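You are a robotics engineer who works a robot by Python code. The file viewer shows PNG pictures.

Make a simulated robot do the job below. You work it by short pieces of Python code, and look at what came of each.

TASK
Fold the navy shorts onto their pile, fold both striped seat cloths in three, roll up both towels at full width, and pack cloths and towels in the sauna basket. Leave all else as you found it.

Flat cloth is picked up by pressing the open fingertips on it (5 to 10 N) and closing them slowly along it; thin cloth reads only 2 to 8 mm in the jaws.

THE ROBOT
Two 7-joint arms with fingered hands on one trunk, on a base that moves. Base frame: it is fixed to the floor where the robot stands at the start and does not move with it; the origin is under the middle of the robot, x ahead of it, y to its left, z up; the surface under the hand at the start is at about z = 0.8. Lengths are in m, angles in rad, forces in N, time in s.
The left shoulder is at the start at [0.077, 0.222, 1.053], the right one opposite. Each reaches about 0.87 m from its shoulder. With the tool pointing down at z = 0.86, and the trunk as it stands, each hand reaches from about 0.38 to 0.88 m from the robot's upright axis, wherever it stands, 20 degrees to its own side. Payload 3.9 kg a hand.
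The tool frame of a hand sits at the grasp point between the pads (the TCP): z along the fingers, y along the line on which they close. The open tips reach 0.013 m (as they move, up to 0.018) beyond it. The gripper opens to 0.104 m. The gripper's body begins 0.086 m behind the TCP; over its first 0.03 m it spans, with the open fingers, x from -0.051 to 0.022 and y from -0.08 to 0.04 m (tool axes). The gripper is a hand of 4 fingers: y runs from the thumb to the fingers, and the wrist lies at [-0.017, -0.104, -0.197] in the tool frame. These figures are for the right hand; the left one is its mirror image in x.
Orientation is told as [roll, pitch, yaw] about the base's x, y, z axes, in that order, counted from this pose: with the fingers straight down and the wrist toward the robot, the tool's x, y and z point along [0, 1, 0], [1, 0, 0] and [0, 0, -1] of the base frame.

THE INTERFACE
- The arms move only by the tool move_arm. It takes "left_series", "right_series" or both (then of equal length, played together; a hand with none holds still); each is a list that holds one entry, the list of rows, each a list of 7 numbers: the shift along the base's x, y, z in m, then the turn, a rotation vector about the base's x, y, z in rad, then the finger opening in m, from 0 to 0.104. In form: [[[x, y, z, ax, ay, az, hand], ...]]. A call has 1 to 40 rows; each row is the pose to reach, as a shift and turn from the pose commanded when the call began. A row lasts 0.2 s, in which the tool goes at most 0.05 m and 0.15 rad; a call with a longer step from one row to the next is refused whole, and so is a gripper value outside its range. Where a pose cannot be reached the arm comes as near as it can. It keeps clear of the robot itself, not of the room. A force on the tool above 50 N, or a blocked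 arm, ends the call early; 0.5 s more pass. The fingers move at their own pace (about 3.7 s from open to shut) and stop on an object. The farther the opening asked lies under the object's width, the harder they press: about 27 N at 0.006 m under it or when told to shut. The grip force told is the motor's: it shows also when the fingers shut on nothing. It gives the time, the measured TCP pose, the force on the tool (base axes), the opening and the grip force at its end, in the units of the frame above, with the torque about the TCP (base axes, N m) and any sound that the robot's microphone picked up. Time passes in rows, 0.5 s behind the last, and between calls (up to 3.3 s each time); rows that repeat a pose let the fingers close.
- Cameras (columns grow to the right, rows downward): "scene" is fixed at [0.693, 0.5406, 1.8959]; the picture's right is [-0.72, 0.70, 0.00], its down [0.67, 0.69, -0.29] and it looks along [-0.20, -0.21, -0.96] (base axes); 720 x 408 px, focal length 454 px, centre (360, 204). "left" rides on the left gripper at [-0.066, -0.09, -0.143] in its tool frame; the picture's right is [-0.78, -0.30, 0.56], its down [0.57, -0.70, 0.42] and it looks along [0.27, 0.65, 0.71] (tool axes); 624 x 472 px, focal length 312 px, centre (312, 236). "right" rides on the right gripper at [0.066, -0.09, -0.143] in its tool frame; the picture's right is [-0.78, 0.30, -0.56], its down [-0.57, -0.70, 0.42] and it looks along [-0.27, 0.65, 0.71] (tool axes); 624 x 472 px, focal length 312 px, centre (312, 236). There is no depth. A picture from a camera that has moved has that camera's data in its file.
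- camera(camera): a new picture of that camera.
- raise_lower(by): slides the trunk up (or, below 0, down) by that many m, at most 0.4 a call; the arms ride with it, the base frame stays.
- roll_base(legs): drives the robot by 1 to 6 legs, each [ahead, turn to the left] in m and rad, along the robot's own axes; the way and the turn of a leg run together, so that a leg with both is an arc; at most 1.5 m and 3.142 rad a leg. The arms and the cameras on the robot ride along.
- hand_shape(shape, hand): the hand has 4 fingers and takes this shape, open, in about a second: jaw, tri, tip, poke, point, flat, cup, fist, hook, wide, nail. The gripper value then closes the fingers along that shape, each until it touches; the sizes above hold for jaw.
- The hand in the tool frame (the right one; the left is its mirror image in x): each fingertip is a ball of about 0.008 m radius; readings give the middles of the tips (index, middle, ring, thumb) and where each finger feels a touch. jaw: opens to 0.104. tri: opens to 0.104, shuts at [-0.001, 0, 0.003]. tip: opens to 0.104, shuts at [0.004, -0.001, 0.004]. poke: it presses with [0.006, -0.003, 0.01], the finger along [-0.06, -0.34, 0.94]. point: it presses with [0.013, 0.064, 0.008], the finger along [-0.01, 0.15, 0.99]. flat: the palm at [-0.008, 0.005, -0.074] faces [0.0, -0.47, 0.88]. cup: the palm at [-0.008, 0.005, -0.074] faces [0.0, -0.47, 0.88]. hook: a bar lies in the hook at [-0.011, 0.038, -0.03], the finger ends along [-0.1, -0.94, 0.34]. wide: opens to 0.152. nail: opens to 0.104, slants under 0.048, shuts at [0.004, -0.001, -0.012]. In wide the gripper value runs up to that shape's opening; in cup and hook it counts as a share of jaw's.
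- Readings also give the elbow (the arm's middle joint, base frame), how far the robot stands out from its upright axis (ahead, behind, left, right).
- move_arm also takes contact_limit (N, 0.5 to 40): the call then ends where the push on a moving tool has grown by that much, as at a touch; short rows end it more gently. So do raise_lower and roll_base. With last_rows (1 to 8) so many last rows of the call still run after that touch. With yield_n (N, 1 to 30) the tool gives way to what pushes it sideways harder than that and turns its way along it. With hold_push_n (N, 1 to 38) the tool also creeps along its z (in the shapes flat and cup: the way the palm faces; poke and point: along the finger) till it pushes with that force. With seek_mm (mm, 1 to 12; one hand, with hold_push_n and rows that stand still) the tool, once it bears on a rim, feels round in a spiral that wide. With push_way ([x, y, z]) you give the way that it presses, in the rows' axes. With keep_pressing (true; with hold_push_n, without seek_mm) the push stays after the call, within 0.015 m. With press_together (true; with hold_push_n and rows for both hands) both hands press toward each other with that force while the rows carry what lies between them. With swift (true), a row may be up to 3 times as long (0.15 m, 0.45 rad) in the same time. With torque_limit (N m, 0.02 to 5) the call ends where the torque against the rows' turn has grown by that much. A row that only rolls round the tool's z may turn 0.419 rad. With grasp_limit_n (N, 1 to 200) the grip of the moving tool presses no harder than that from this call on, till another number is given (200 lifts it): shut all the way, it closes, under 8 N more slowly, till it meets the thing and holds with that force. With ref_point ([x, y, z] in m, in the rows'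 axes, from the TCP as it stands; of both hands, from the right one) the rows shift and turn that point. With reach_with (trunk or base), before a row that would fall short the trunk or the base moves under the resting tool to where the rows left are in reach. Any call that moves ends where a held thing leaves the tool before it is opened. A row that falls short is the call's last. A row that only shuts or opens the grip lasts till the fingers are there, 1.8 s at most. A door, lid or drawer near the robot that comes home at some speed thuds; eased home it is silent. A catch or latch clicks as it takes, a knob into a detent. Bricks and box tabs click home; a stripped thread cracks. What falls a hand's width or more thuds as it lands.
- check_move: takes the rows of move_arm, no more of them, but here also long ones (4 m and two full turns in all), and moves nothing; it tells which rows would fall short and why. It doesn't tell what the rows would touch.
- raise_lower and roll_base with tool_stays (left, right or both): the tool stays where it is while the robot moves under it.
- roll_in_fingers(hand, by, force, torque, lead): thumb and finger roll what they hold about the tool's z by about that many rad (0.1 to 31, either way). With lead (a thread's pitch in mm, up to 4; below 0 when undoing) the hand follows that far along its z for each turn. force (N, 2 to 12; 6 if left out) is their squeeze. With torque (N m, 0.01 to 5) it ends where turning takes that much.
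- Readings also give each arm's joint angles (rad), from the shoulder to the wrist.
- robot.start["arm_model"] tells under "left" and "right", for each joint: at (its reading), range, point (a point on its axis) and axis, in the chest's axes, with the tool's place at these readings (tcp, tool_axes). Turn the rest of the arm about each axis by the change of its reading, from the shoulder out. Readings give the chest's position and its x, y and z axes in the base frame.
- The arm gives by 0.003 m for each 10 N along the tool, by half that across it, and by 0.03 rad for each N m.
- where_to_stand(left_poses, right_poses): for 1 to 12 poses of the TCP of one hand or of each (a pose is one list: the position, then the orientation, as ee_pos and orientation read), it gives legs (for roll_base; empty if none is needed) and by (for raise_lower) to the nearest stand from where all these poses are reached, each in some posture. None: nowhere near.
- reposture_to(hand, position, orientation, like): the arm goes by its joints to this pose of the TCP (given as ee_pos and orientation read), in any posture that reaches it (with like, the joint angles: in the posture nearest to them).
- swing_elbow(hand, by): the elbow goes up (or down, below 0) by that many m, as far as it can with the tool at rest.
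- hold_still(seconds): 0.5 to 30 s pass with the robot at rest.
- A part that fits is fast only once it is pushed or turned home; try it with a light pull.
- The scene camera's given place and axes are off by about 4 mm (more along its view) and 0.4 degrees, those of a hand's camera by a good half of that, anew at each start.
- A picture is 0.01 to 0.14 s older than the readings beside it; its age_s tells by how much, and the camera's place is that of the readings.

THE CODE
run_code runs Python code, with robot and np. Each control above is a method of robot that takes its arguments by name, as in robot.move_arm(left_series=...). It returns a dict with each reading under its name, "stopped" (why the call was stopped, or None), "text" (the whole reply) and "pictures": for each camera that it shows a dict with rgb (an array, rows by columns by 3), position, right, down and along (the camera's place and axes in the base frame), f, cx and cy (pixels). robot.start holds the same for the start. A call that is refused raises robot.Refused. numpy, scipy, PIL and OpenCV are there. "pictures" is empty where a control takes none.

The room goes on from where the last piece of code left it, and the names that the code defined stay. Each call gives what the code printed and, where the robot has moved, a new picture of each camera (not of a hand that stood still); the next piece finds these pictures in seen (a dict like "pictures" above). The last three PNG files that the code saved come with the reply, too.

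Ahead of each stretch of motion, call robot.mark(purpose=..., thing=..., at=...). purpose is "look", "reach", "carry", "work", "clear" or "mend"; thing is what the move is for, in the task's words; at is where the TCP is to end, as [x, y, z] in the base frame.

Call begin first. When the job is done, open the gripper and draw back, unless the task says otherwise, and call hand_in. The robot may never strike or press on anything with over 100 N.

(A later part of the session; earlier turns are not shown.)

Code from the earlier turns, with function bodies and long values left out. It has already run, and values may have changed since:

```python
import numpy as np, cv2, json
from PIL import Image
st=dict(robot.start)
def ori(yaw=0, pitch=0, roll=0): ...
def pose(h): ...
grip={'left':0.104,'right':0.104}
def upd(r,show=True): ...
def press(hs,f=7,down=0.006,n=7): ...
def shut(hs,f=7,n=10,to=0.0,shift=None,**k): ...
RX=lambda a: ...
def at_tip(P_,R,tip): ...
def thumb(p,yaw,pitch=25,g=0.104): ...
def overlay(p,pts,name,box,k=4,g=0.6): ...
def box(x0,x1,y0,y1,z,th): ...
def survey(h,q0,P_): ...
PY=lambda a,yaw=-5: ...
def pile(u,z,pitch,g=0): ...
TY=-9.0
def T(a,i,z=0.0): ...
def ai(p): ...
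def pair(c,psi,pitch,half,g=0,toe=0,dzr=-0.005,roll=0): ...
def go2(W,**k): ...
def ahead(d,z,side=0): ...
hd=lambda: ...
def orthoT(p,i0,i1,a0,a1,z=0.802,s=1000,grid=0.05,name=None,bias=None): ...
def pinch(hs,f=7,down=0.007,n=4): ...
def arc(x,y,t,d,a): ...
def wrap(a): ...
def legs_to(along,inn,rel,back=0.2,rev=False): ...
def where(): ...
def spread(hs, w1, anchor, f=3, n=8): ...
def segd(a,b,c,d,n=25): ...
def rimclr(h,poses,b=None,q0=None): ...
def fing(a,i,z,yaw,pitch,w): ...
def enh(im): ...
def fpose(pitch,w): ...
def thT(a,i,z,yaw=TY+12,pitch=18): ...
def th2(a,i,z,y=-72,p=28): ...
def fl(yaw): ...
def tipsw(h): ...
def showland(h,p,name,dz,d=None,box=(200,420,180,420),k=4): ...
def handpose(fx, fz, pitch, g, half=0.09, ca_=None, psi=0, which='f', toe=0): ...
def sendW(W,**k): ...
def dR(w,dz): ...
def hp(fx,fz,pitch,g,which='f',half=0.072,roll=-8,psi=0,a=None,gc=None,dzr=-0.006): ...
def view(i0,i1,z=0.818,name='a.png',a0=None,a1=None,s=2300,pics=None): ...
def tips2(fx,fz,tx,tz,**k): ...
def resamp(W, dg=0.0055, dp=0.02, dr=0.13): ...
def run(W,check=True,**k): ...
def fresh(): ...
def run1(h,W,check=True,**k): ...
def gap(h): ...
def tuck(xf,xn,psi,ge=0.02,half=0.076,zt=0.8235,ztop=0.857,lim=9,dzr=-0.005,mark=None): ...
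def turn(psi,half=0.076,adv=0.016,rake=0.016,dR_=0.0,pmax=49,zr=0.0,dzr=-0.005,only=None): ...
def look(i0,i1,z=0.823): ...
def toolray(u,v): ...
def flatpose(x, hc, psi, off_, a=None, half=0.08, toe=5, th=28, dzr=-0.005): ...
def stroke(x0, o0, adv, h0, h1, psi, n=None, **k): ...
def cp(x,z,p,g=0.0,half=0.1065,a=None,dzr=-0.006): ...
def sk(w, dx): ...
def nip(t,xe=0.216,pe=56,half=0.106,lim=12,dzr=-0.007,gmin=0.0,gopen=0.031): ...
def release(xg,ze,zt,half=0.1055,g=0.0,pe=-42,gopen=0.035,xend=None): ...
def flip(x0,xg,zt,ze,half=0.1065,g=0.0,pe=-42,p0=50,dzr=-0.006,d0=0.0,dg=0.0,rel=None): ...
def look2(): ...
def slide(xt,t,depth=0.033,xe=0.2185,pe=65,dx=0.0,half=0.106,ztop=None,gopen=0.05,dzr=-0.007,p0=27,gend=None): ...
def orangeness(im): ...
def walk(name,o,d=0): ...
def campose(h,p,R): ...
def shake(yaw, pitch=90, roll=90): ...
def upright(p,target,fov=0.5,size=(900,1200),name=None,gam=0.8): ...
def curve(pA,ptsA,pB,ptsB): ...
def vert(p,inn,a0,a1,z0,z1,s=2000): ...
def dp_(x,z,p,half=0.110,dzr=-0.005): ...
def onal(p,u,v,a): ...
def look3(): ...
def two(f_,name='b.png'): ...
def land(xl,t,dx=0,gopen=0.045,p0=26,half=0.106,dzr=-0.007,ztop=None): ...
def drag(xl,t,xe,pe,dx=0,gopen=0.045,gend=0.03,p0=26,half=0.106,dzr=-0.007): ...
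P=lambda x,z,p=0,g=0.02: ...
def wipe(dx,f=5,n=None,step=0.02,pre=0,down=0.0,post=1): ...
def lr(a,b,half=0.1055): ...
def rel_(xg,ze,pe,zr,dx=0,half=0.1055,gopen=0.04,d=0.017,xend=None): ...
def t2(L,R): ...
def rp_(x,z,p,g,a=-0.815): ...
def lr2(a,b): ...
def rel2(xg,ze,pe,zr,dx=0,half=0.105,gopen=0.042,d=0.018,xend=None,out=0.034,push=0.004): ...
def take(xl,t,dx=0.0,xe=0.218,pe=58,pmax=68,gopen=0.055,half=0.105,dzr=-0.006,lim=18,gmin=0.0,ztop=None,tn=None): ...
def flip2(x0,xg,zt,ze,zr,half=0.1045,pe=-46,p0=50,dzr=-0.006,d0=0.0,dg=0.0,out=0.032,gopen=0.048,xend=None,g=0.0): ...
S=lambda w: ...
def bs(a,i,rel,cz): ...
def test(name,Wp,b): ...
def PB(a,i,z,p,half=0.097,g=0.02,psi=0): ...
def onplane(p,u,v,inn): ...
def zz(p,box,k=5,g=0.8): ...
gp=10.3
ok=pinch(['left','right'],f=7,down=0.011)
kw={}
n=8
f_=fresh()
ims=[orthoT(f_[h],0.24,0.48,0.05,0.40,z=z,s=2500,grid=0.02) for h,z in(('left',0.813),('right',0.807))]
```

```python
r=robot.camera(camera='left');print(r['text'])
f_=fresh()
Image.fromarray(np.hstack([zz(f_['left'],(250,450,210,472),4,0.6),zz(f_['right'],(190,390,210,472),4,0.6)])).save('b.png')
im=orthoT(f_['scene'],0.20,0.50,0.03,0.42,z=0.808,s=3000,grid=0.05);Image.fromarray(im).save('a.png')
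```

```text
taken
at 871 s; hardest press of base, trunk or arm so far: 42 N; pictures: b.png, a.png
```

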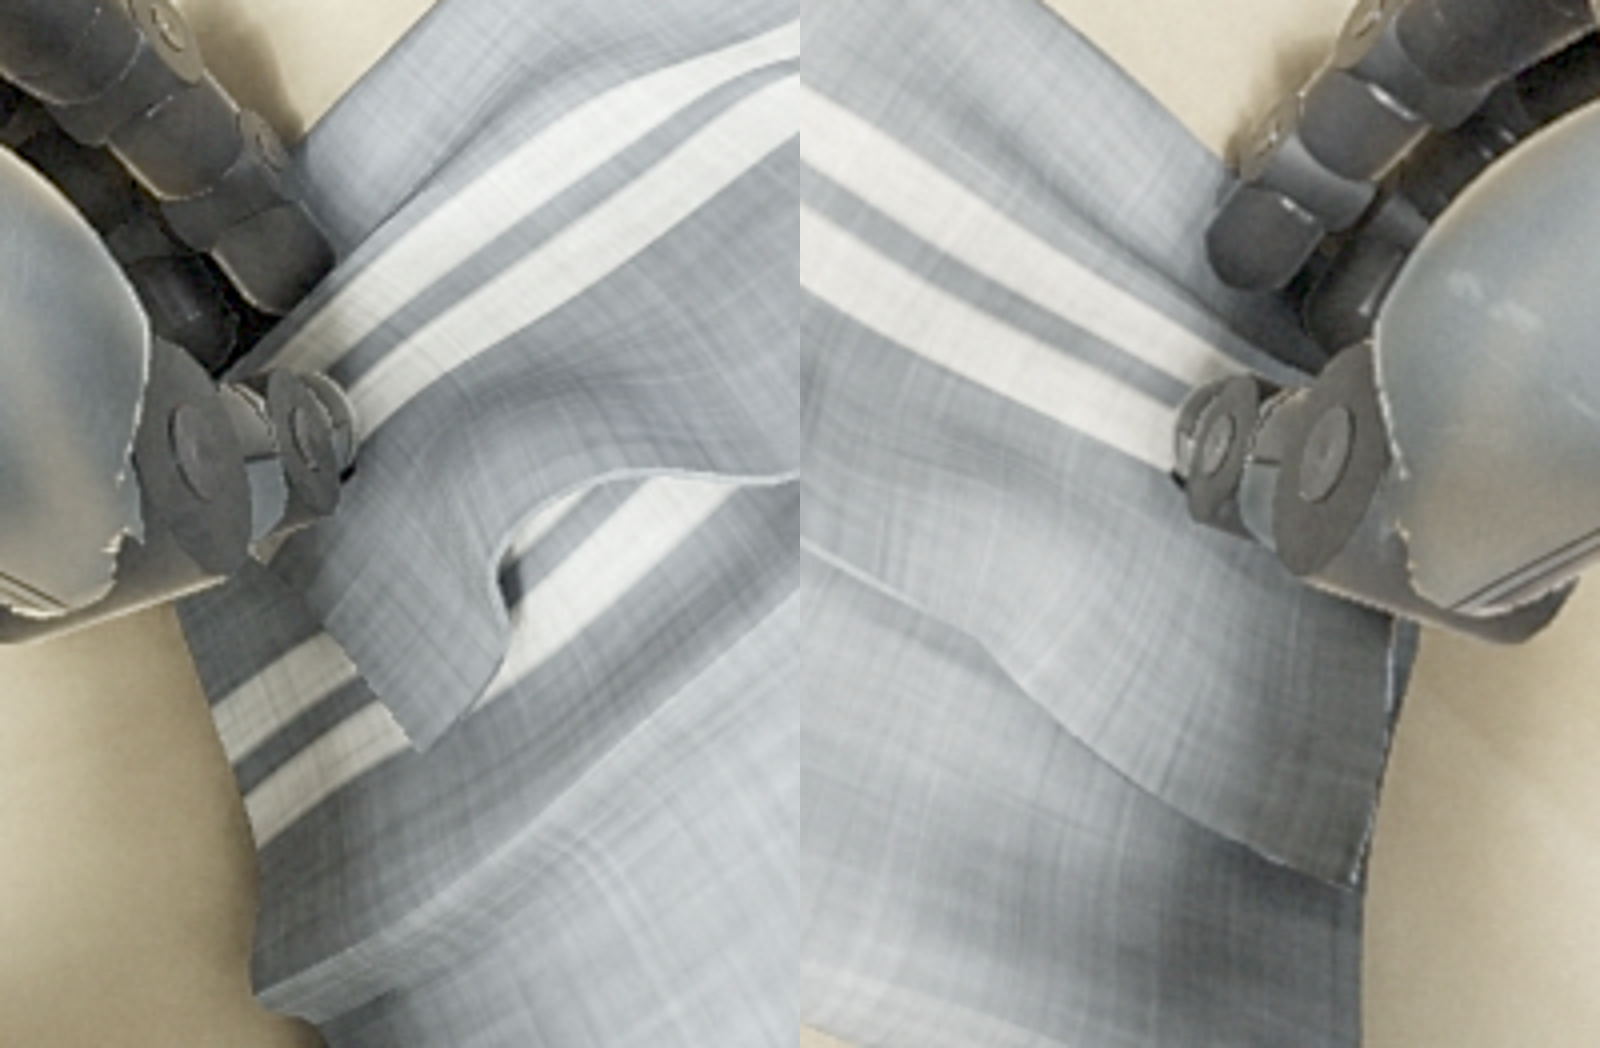

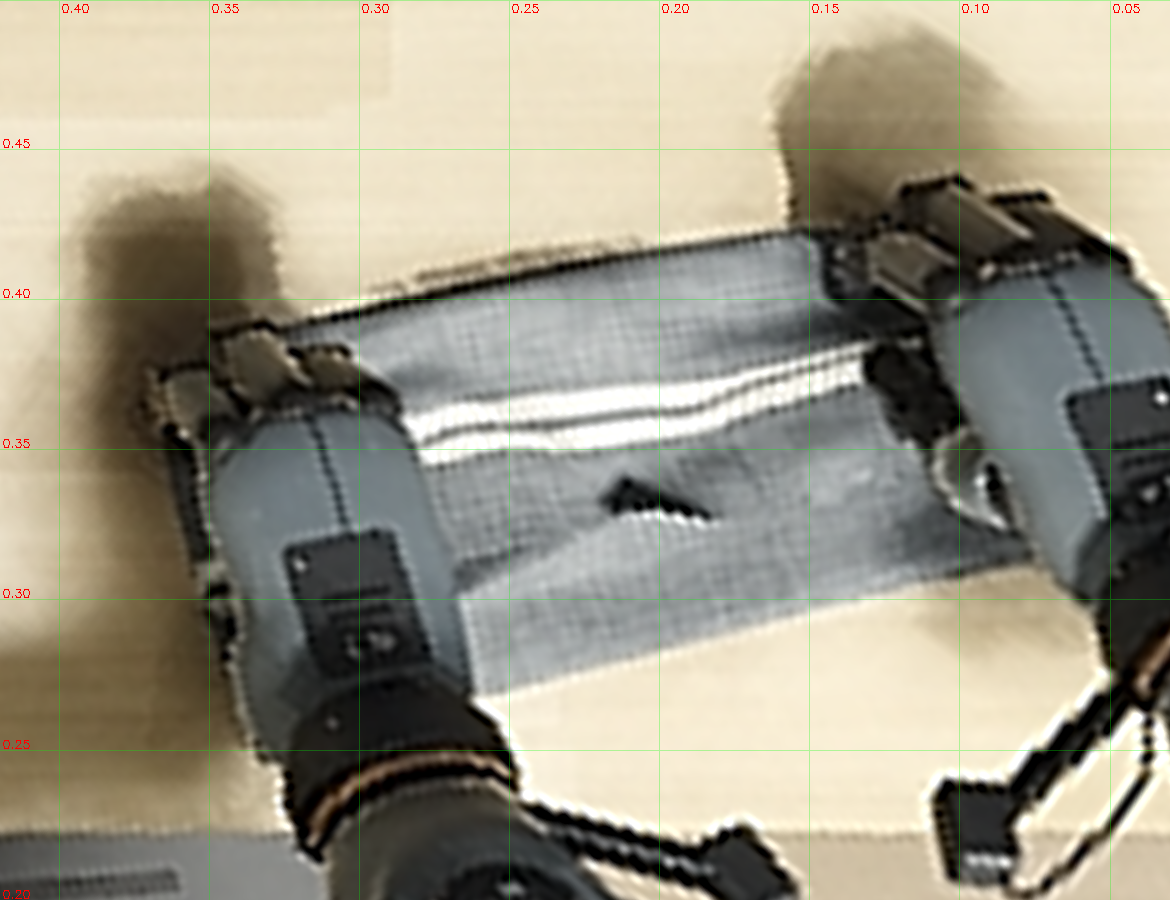

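```python
print(st['text'])
print([round(gap(h),4) for h in('left','right')])
print(robot.check_move(left_series=[[[0,0,0.002,0,0,0,0.031]]])['text'])
```

```text
time_s: 870.3
left_ee_pos: [0.4005, 0.2697, 0.8166]
left_orientation: [0.002, 0.0, 0.026]
left_force: [0.0, -0.3, 0.8]
left_mean force: [-0.09, -0.32, 1.11]
left_moment: [0.06, 0.0, 0.02]
left_gripper_width: 0.0176
left_grip_force: 4.4
left_shape: jaw
left_fingertips: [[-0.0085, 0.0124, 0.0024], [0.0113, 0.0148, 0.0032], [0.031, 0.0138, 0.0003], [-0.0009, -0.0064, -0.0011]]
left_joint angles: [0.74, 0.562, -1.374, 2.009, 0.168, -1.6, 1.681]
left_elbow: [0.2519, 0.629, 1.0119]
right_ee_pos: [0.4059, 0.0627, 0.8119]
right_orientation: [0.003, 0.002, 0.026]
right_force: [0.9, 0.9, 0.3]
right_mean force: [1.11, 0.87, 1.71]
right_moment: [-0.1, 0.01, -0.03]
right_gripper_width: 0.0212
right_grip_force: 6.7
right_shape: jaw
right_fingertips: [[0.0078, 0.0133, 0.0022], [-0.0111, 0.0169, 0.0014], [-0.0313, 0.017, -0.0005], [0.0013, -0.0036, -0.0017]]
right_joint angles: [0.635, 1.419, -1.347, 2.213, 0.255, -0.803, 1.443]
right_elbow: [0.0762, -0.179, 1.1551]
left joints allow a turn about the tool's z of: [1.571, -1.222]
right joints allow a turn about the tool's z of: [0.873, -0.698]
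trunk travel left (down, up): [-0.645, 0.295]
robot x, y, heading: [-0.0591, 0.3288, -0.09]
stands out: [0.54, 0.24, 0.39, 0.56]
chest position: [-0.0574, 0.3287, 1.1916]
chest axes: [[0.996, -0.0898, 0.0001], [0.0898, 0.996, 0.0], [-0.0001, 0.0, 1.0]]
hardest press of base, trunk or arm so far: 42 N
stops so far: 1
[0.003, 0.0017]
every row is in reach
left fingertips at the last pose, as now bent (base frame): [[0.414, 0.262, 0.814], [0.414, 0.281, 0.814], [0.409, 0.3, 0.818], [0.389, 0.27, 0.816]]
at 871 s; hardest press of base, trunk or arm so far: 42 N; pictures: scene
```

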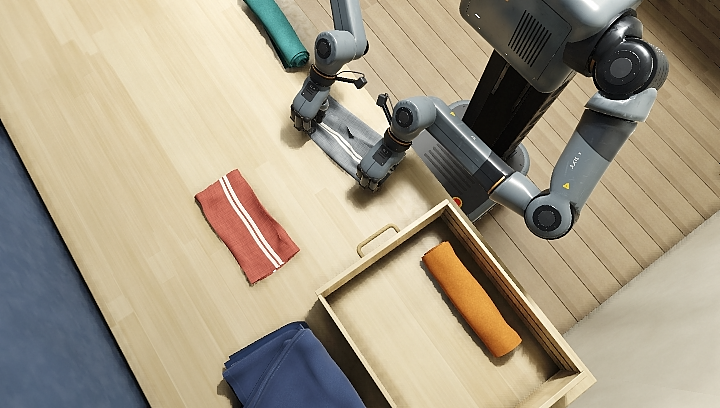

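```python
W=[PB(0.227,0.372,0.826,0,half=0.103,psi=gp,g=0.036),PB(0.226,0.368,0.845,0,half=0.101,psi=gp,g=0.045),PB(0.215,0.325,0.868,-4,half=0.095,psi=gp,g=0.045)]
robot.mark(purpose='reach',thing='grey seat cloth',at=[float(x) for x in W[-1][0][0]])
r=run(W,dp=0.012,dg=0.003);where()
f_=fresh();two(f_,'b.png')
ims=[orthoT(f_[h],0.22,0.46,0.04,0.39,z=z,s=2500,grid=0.02) for h,z in(('left',0.814),('right',0.808))]
Image.fromarray(np.hstack(ims)).save('a.png')
```

```text
t 873.2 stopped: None base [-0.059, 0.3288, -0.09] chest z 1.1921
  left [0.3527, 0.2571, 0.8676] [0. 4. 1.] F [0.1, -0.4, 0.4] w 0.0447 g 0.0
  right [0.3566, 0.0668, 0.8619] [-0.  4.  1.] F [0.2, 0.3, 0.0] w 0.0445 g 0.1
base [ 0.316 -0.11 ] rel 3.8 chest 1.1921 elbows [0.648 0.157 1.01 ] [-0.177  0.077  1.203]
at 873 s; hardest press of base, trunk or arm so far: 42 N; pictures: scene, right, left, b.png, a.png
```

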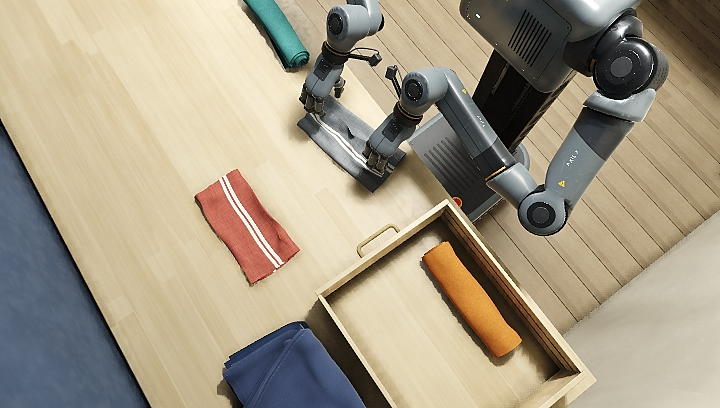

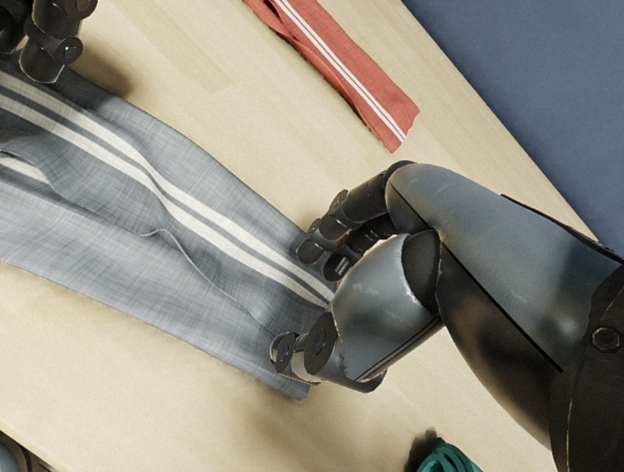

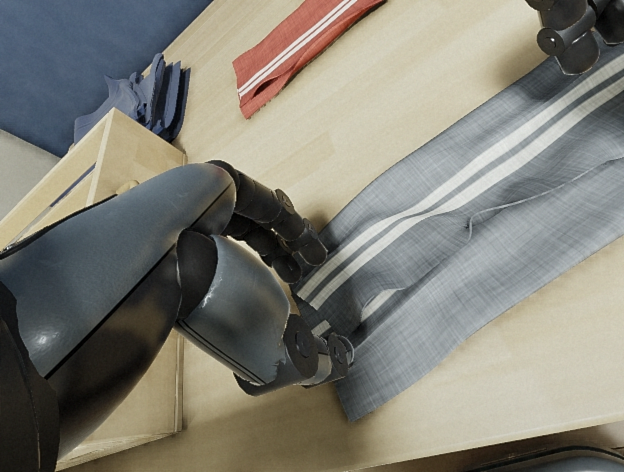

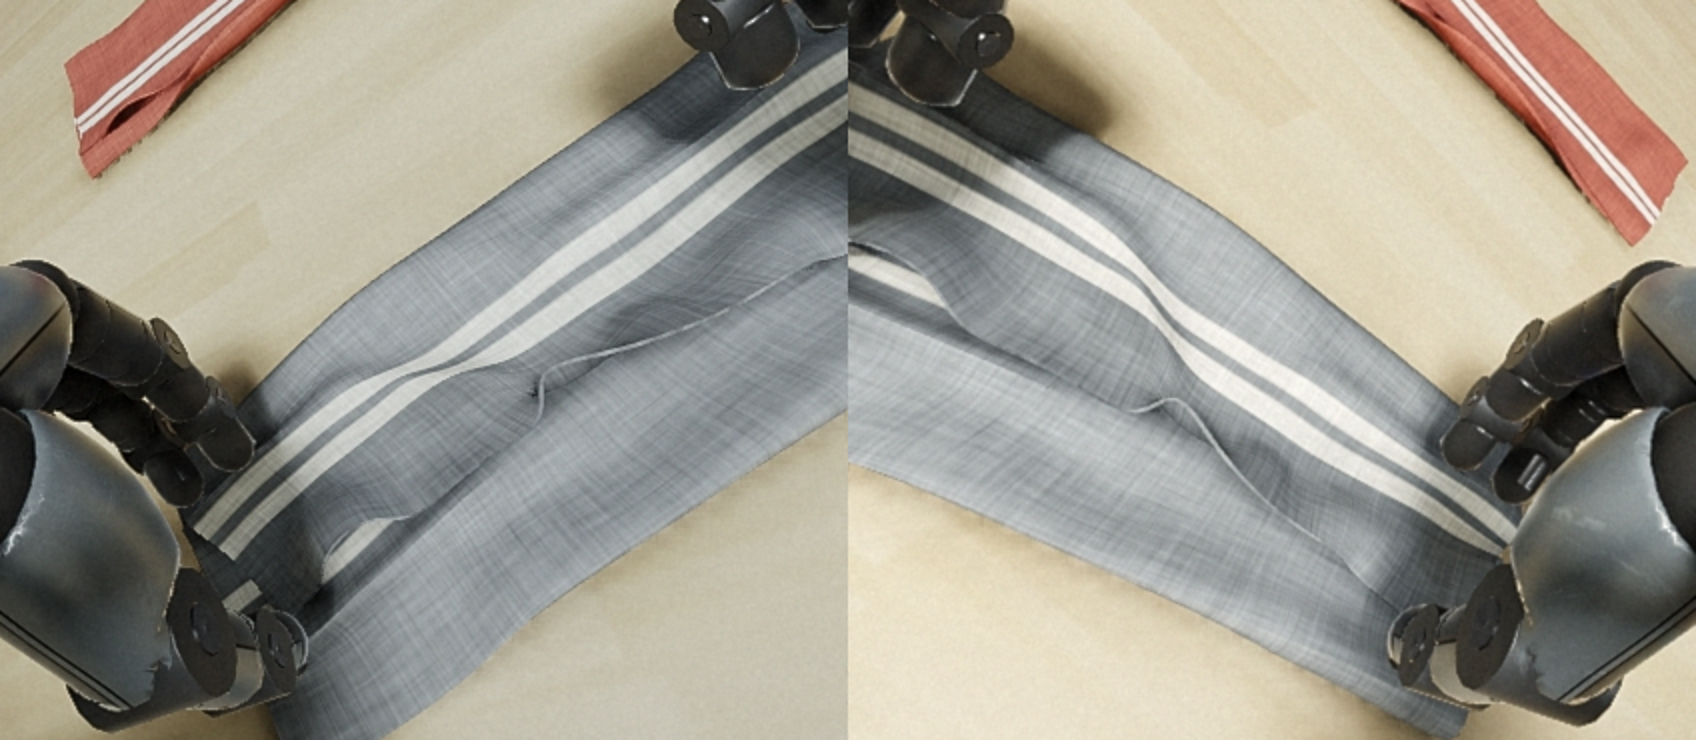

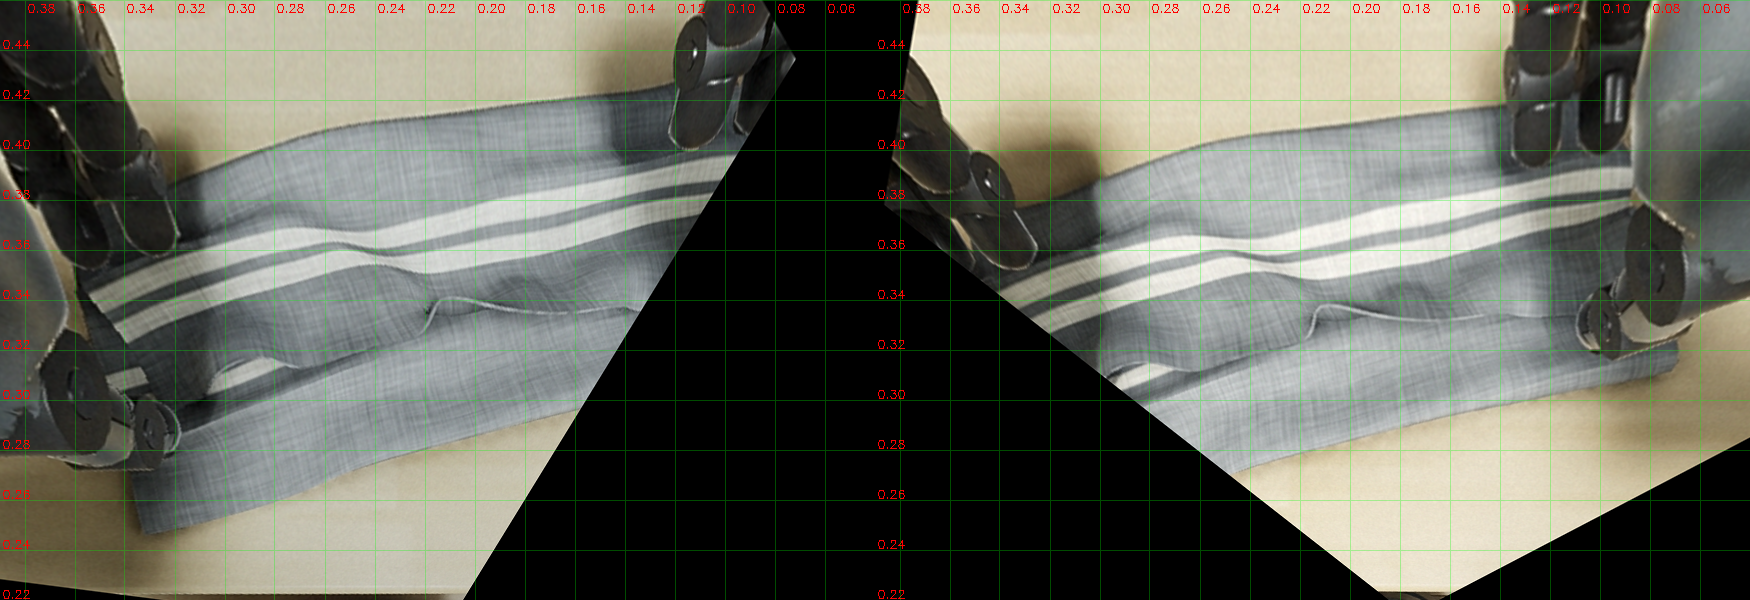

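```python
def HP(h,a,i,z,psi,g,pitch=0,roll=0): return (T(a,i,z-(0.006 if h=='right' else 0)),ori(TY+psi,pitch,roll),g)
W=[(HP('left',0.322,0.328,0.842,30,0.026),HP('right',0.110,0.362,0.842,9,0.026))]
r=run(W,dp=0.012,dr=0.1);where()
f_=fresh();two(f_,'b.png')
showland('left',f_['left'],'l.png',0.815);showland('right',f_['right'],'r.png',0.809)
Image.fromarray(np.hstack([np.array(Image.open('l.png')),np.array(Image.open('r.png'))])).save('c.png')
ims=[orthoT(f_[h],0.22,0.46,0.04,0.39,z=z,s=2500,grid=0.02) for h,z in(('left',0.814),('right',0.808))]
Image.fromarray(np.hstack(ims)).save('a.png')
import os;os.remove('l.png');os.remove('r.png')
```

```text
t 874.5 stopped: None base [-0.059, 0.3288, -0.089] chest z 1.1923
  left [0.3744, 0.2675, 0.8414] [-0.  0. 21.] F [0.2, -0.3, 0.5] w 0.0277 g 0.0
  right [0.3747, 0.0524, 0.8356] [0. 0. 0.] F [0.8, 0.6, -0.2] w 0.0258 g 0.0
base [ 0.316 -0.11 ] rel 3.9 chest 1.1923 elbows [0.622 0.148 0.989] [-0.177  0.077  1.185]
left [0.325 0.35  0.839]
left [0.343 0.341 0.837]
left [0.36  0.332 0.841]
left [0.312 0.312 0.84 ]
right [0.121 0.376 0.833]
right [0.102 0.383 0.833]
right [0.084 0.388 0.836]
right [0.109 0.346 0.835]
at 874 s; hardest press of base, trunk or arm so far: 42 N; pictures: scene, right, left, b.png, c.png, a.png
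```

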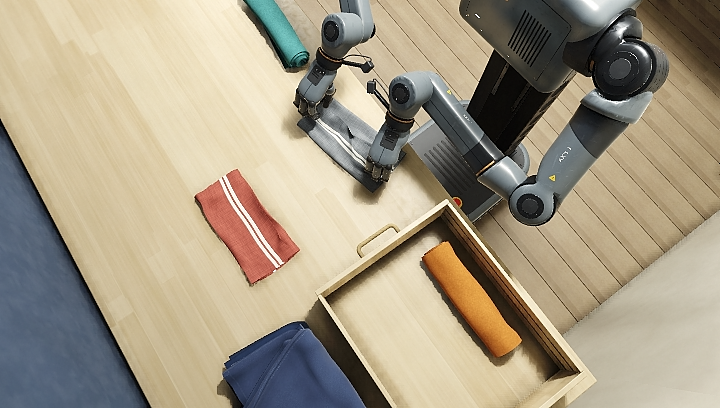

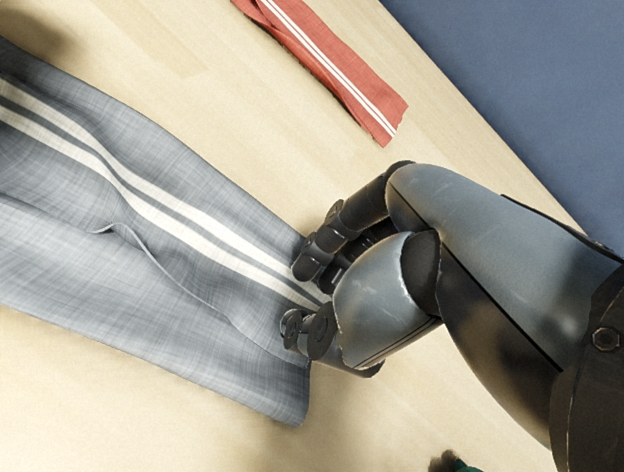

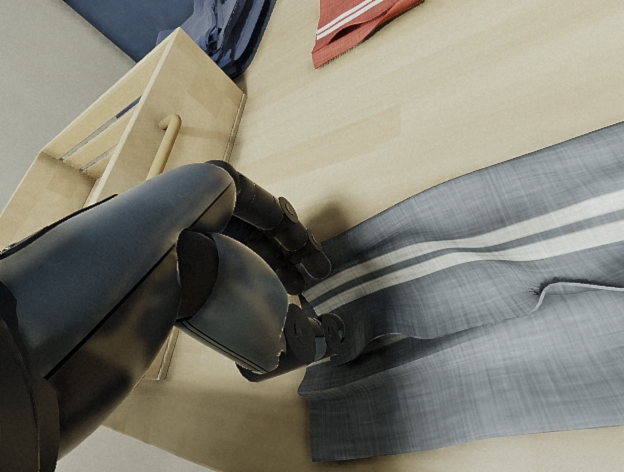

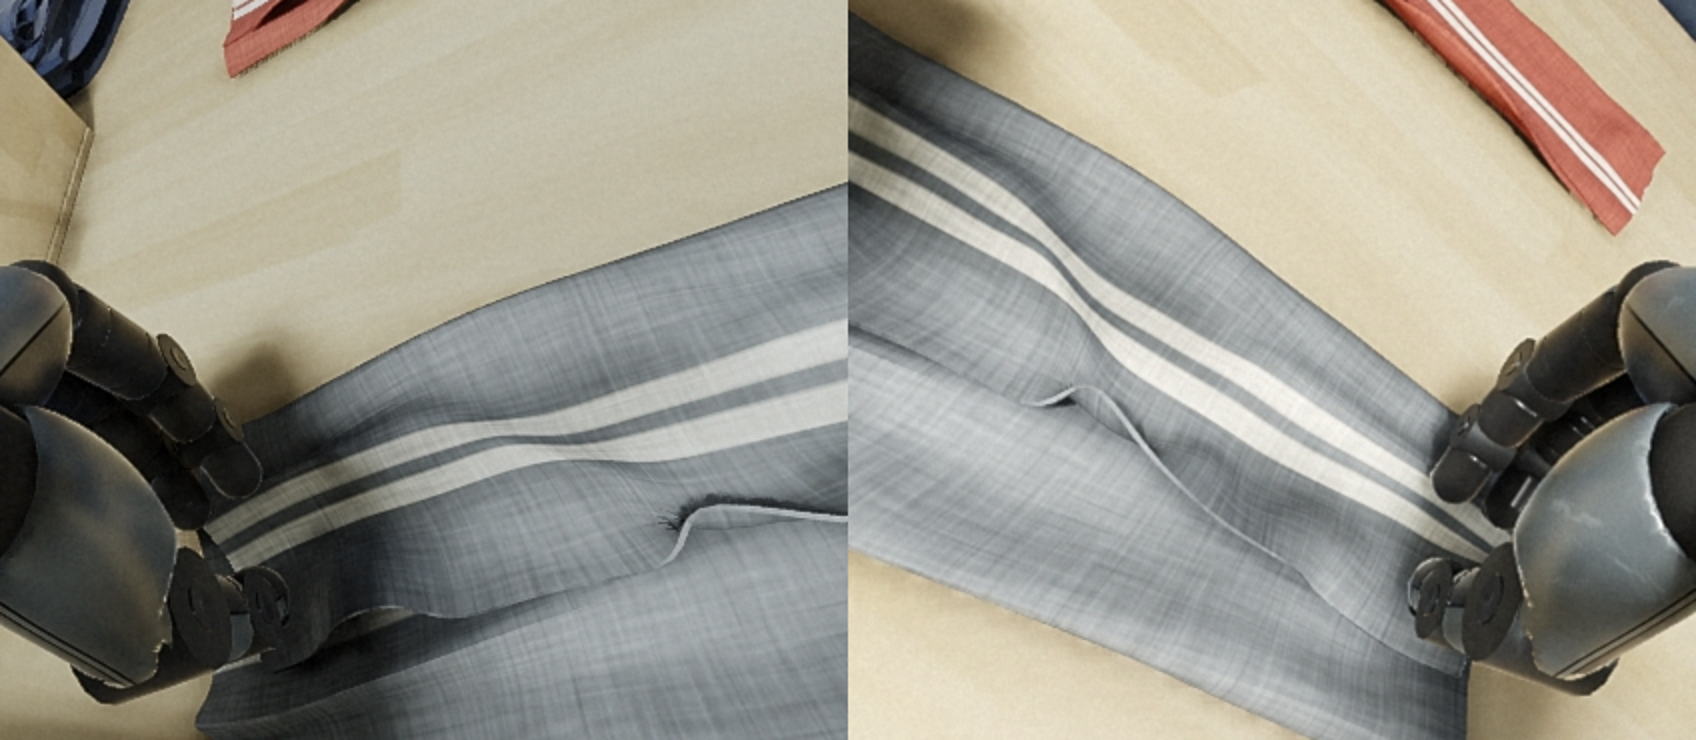

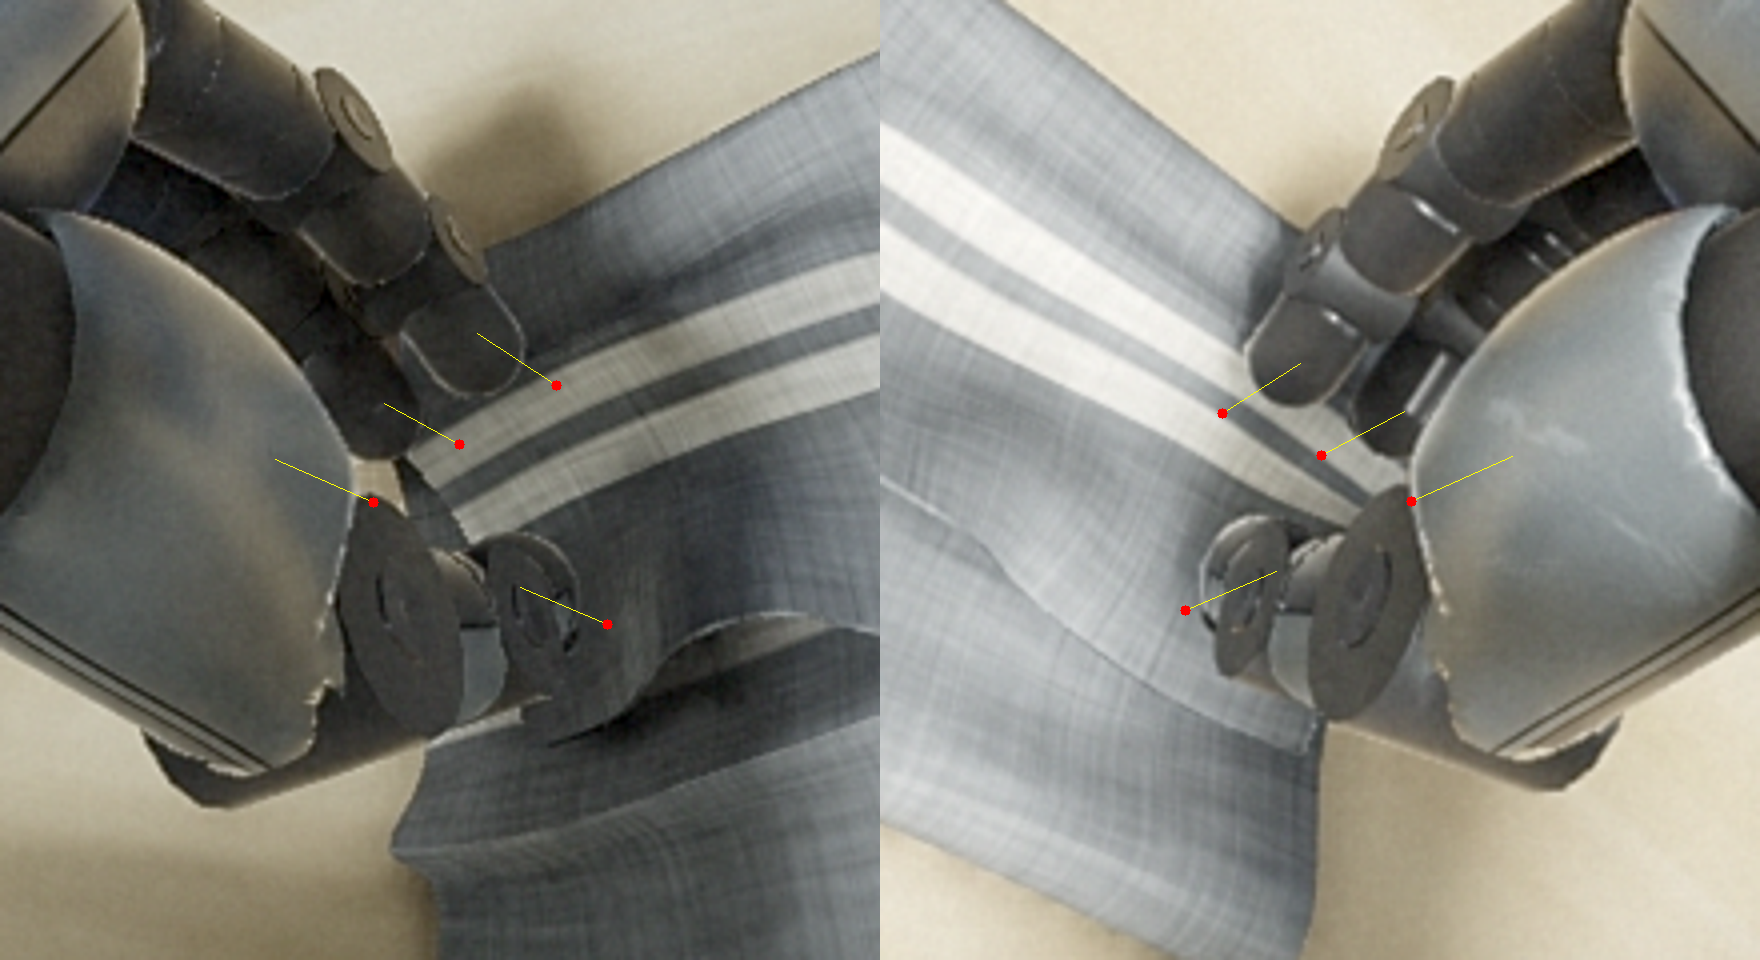

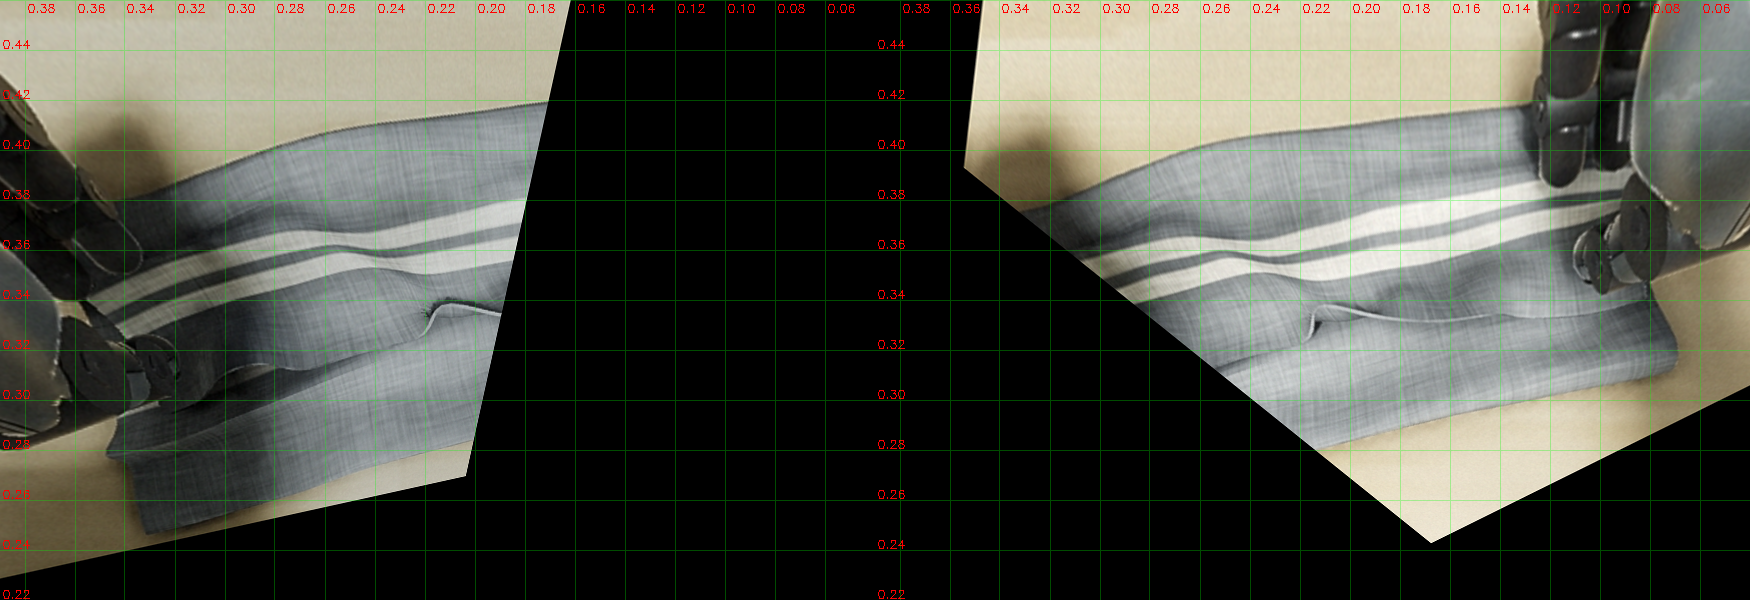

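```python
W=[(HP('left',0.3215,0.326,0.828,30,0.026),HP('right',0.110,0.359,0.828,9,0.026))]
r=run(W,dp=0.01,grasp_limit_n=20,show=False)
hs=['left','right'];press(hs,f=6,down=0.007,n=5)
sh={h:-0.011*np.r_[pose(h)[1][:2,1],0] for h in hs}
r=shut(hs,f=6,n=5,shift=sh)
print([round(gap(h),4) for h in hs],ai(pose('left')[0]),ai(pose('right')[0]));where()
f_=fresh();two(f_,'b.png')
def ov(name='a.png',i0=0.22,i1=0.46,a0=0.04,a1=0.39,z=0.814):
    ims=[orthoT(f_[h],i0,i1,a0,a1,z=z_,s=2500,grid=0.02) for h,z_ in(('left',z),('right',z-0.006))]
    Image.fromarray(((np.hstack(ims)/255.)**0.75*255).astype(np.uint8)).save(name)
ov()
```

```text
t 876.9 stopped: None base [-0.059, 0.3288, -0.089] chest z 1.1918
  left [0.372, 0.2661, 0.818] [-0. -0. 21.] F [0.7, 0.3, 6.6] w 0.026 g 0.1
  right [0.3729, 0.0531, 0.8126] [-0. -0.  0.] F [0.4, -0.3, 7.3] w 0.0239 g 0.0
t 878.9 stopped: None base [-0.059, 0.3288, -0.089] chest z 1.1921
  left [0.3626, 0.262, 0.8167] [-0. -0. 21.] F [1.8, -0.2, 6.3] w 0.0107 g 19.7
  right [0.3627, 0.0537, 0.8125] [-0. -1.  0.] F [2.4, 0.7, 7.0] w 0.0088 g 20.3
[-0.0042, -0.002] [0.315 0.317 0.817] [0.11  0.35  0.812]
base [ 0.316 -0.11 ] rel 3.9 chest 1.1921 elbows [0.617 0.143 0.983] [-0.177  0.072  1.169]
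at 879 s; hardest press of base, trunk or arm so far: 42 N; pictures: scene, right, left, b.png, a.png
```

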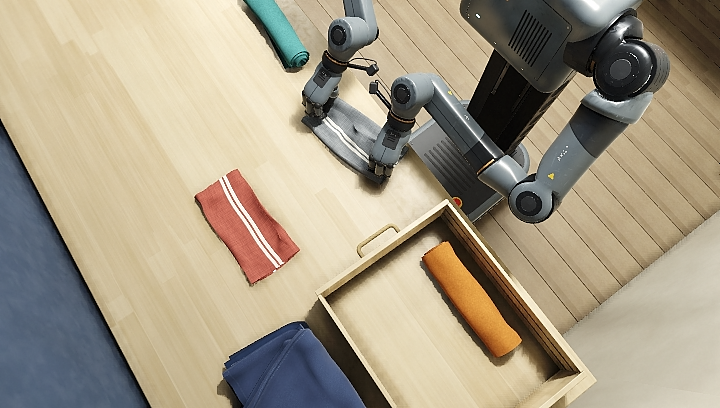

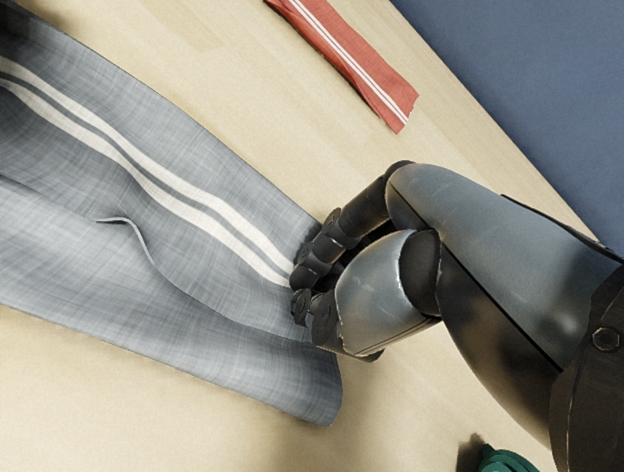

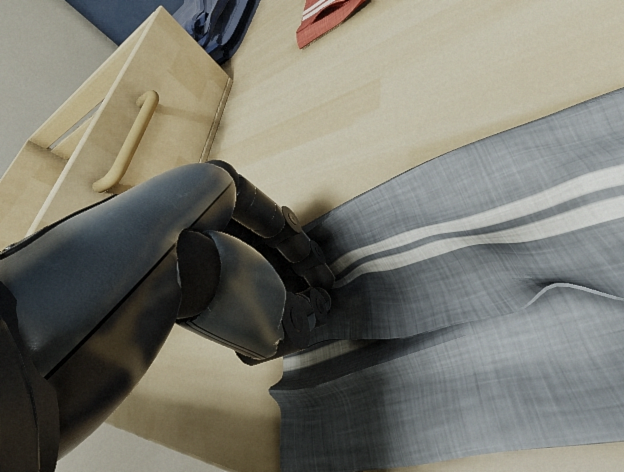

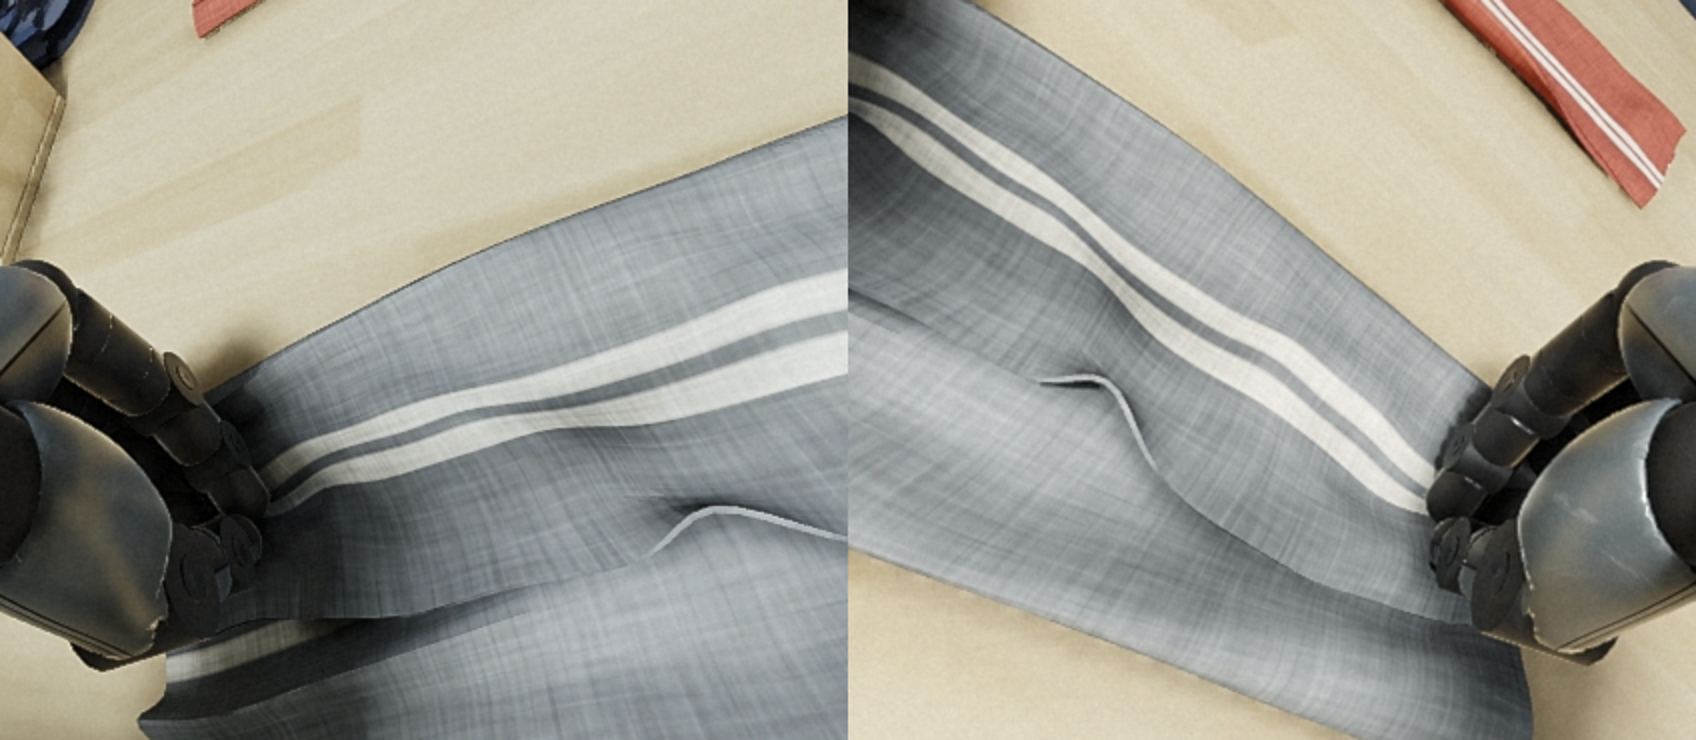

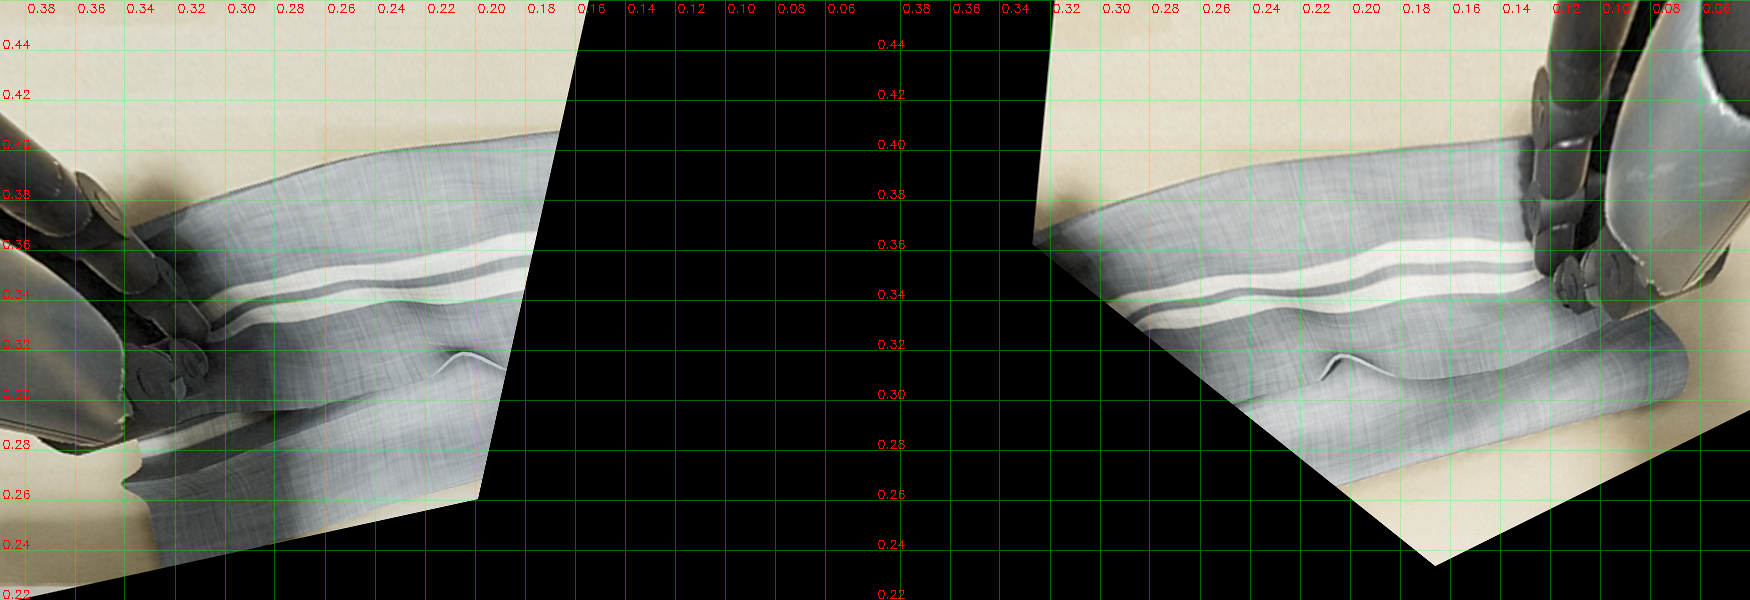

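```python
W=[(HP('left',0.316,0.317,0.838,28,0.0),HP('right',0.110,0.350,0.838,9,0.0))]
robot.mark(purpose='mend',thing='grey seat cloth',at=[float(x) for x in W[-1][0][0]])
r=run(W,dp=0.007)
print([round(gap(h),4) for h in hs])
f_=fresh();two(f_,'b.png');ov()
Image.fromarray(np.hstack([zz(f_['left'],(250,450,210,472),4,0.5),zz(f_['right'],(190,390,210,472),4,0.6)])).save('c.png')
```

```text
t 880.8 stopped: None base [-0.059, 0.3288, -0.089] chest z 1.1918
  left [0.3617, 0.2637, 0.8347] [ 0.  0. 19.] F [0.0, -0.3, 0.1] w 0.0036 g 20.3
  right [0.3613, 0.052, 0.8277] [-0.  1.  0.] F [0.6, 0.6, -0.1] w 0.005 g 20.3
[-0.0117, -0.0066]
at 881 s; hardest press of base, trunk or arm so far: 42 N; pictures: scene, right, left, b.png, a.png, c.png
```

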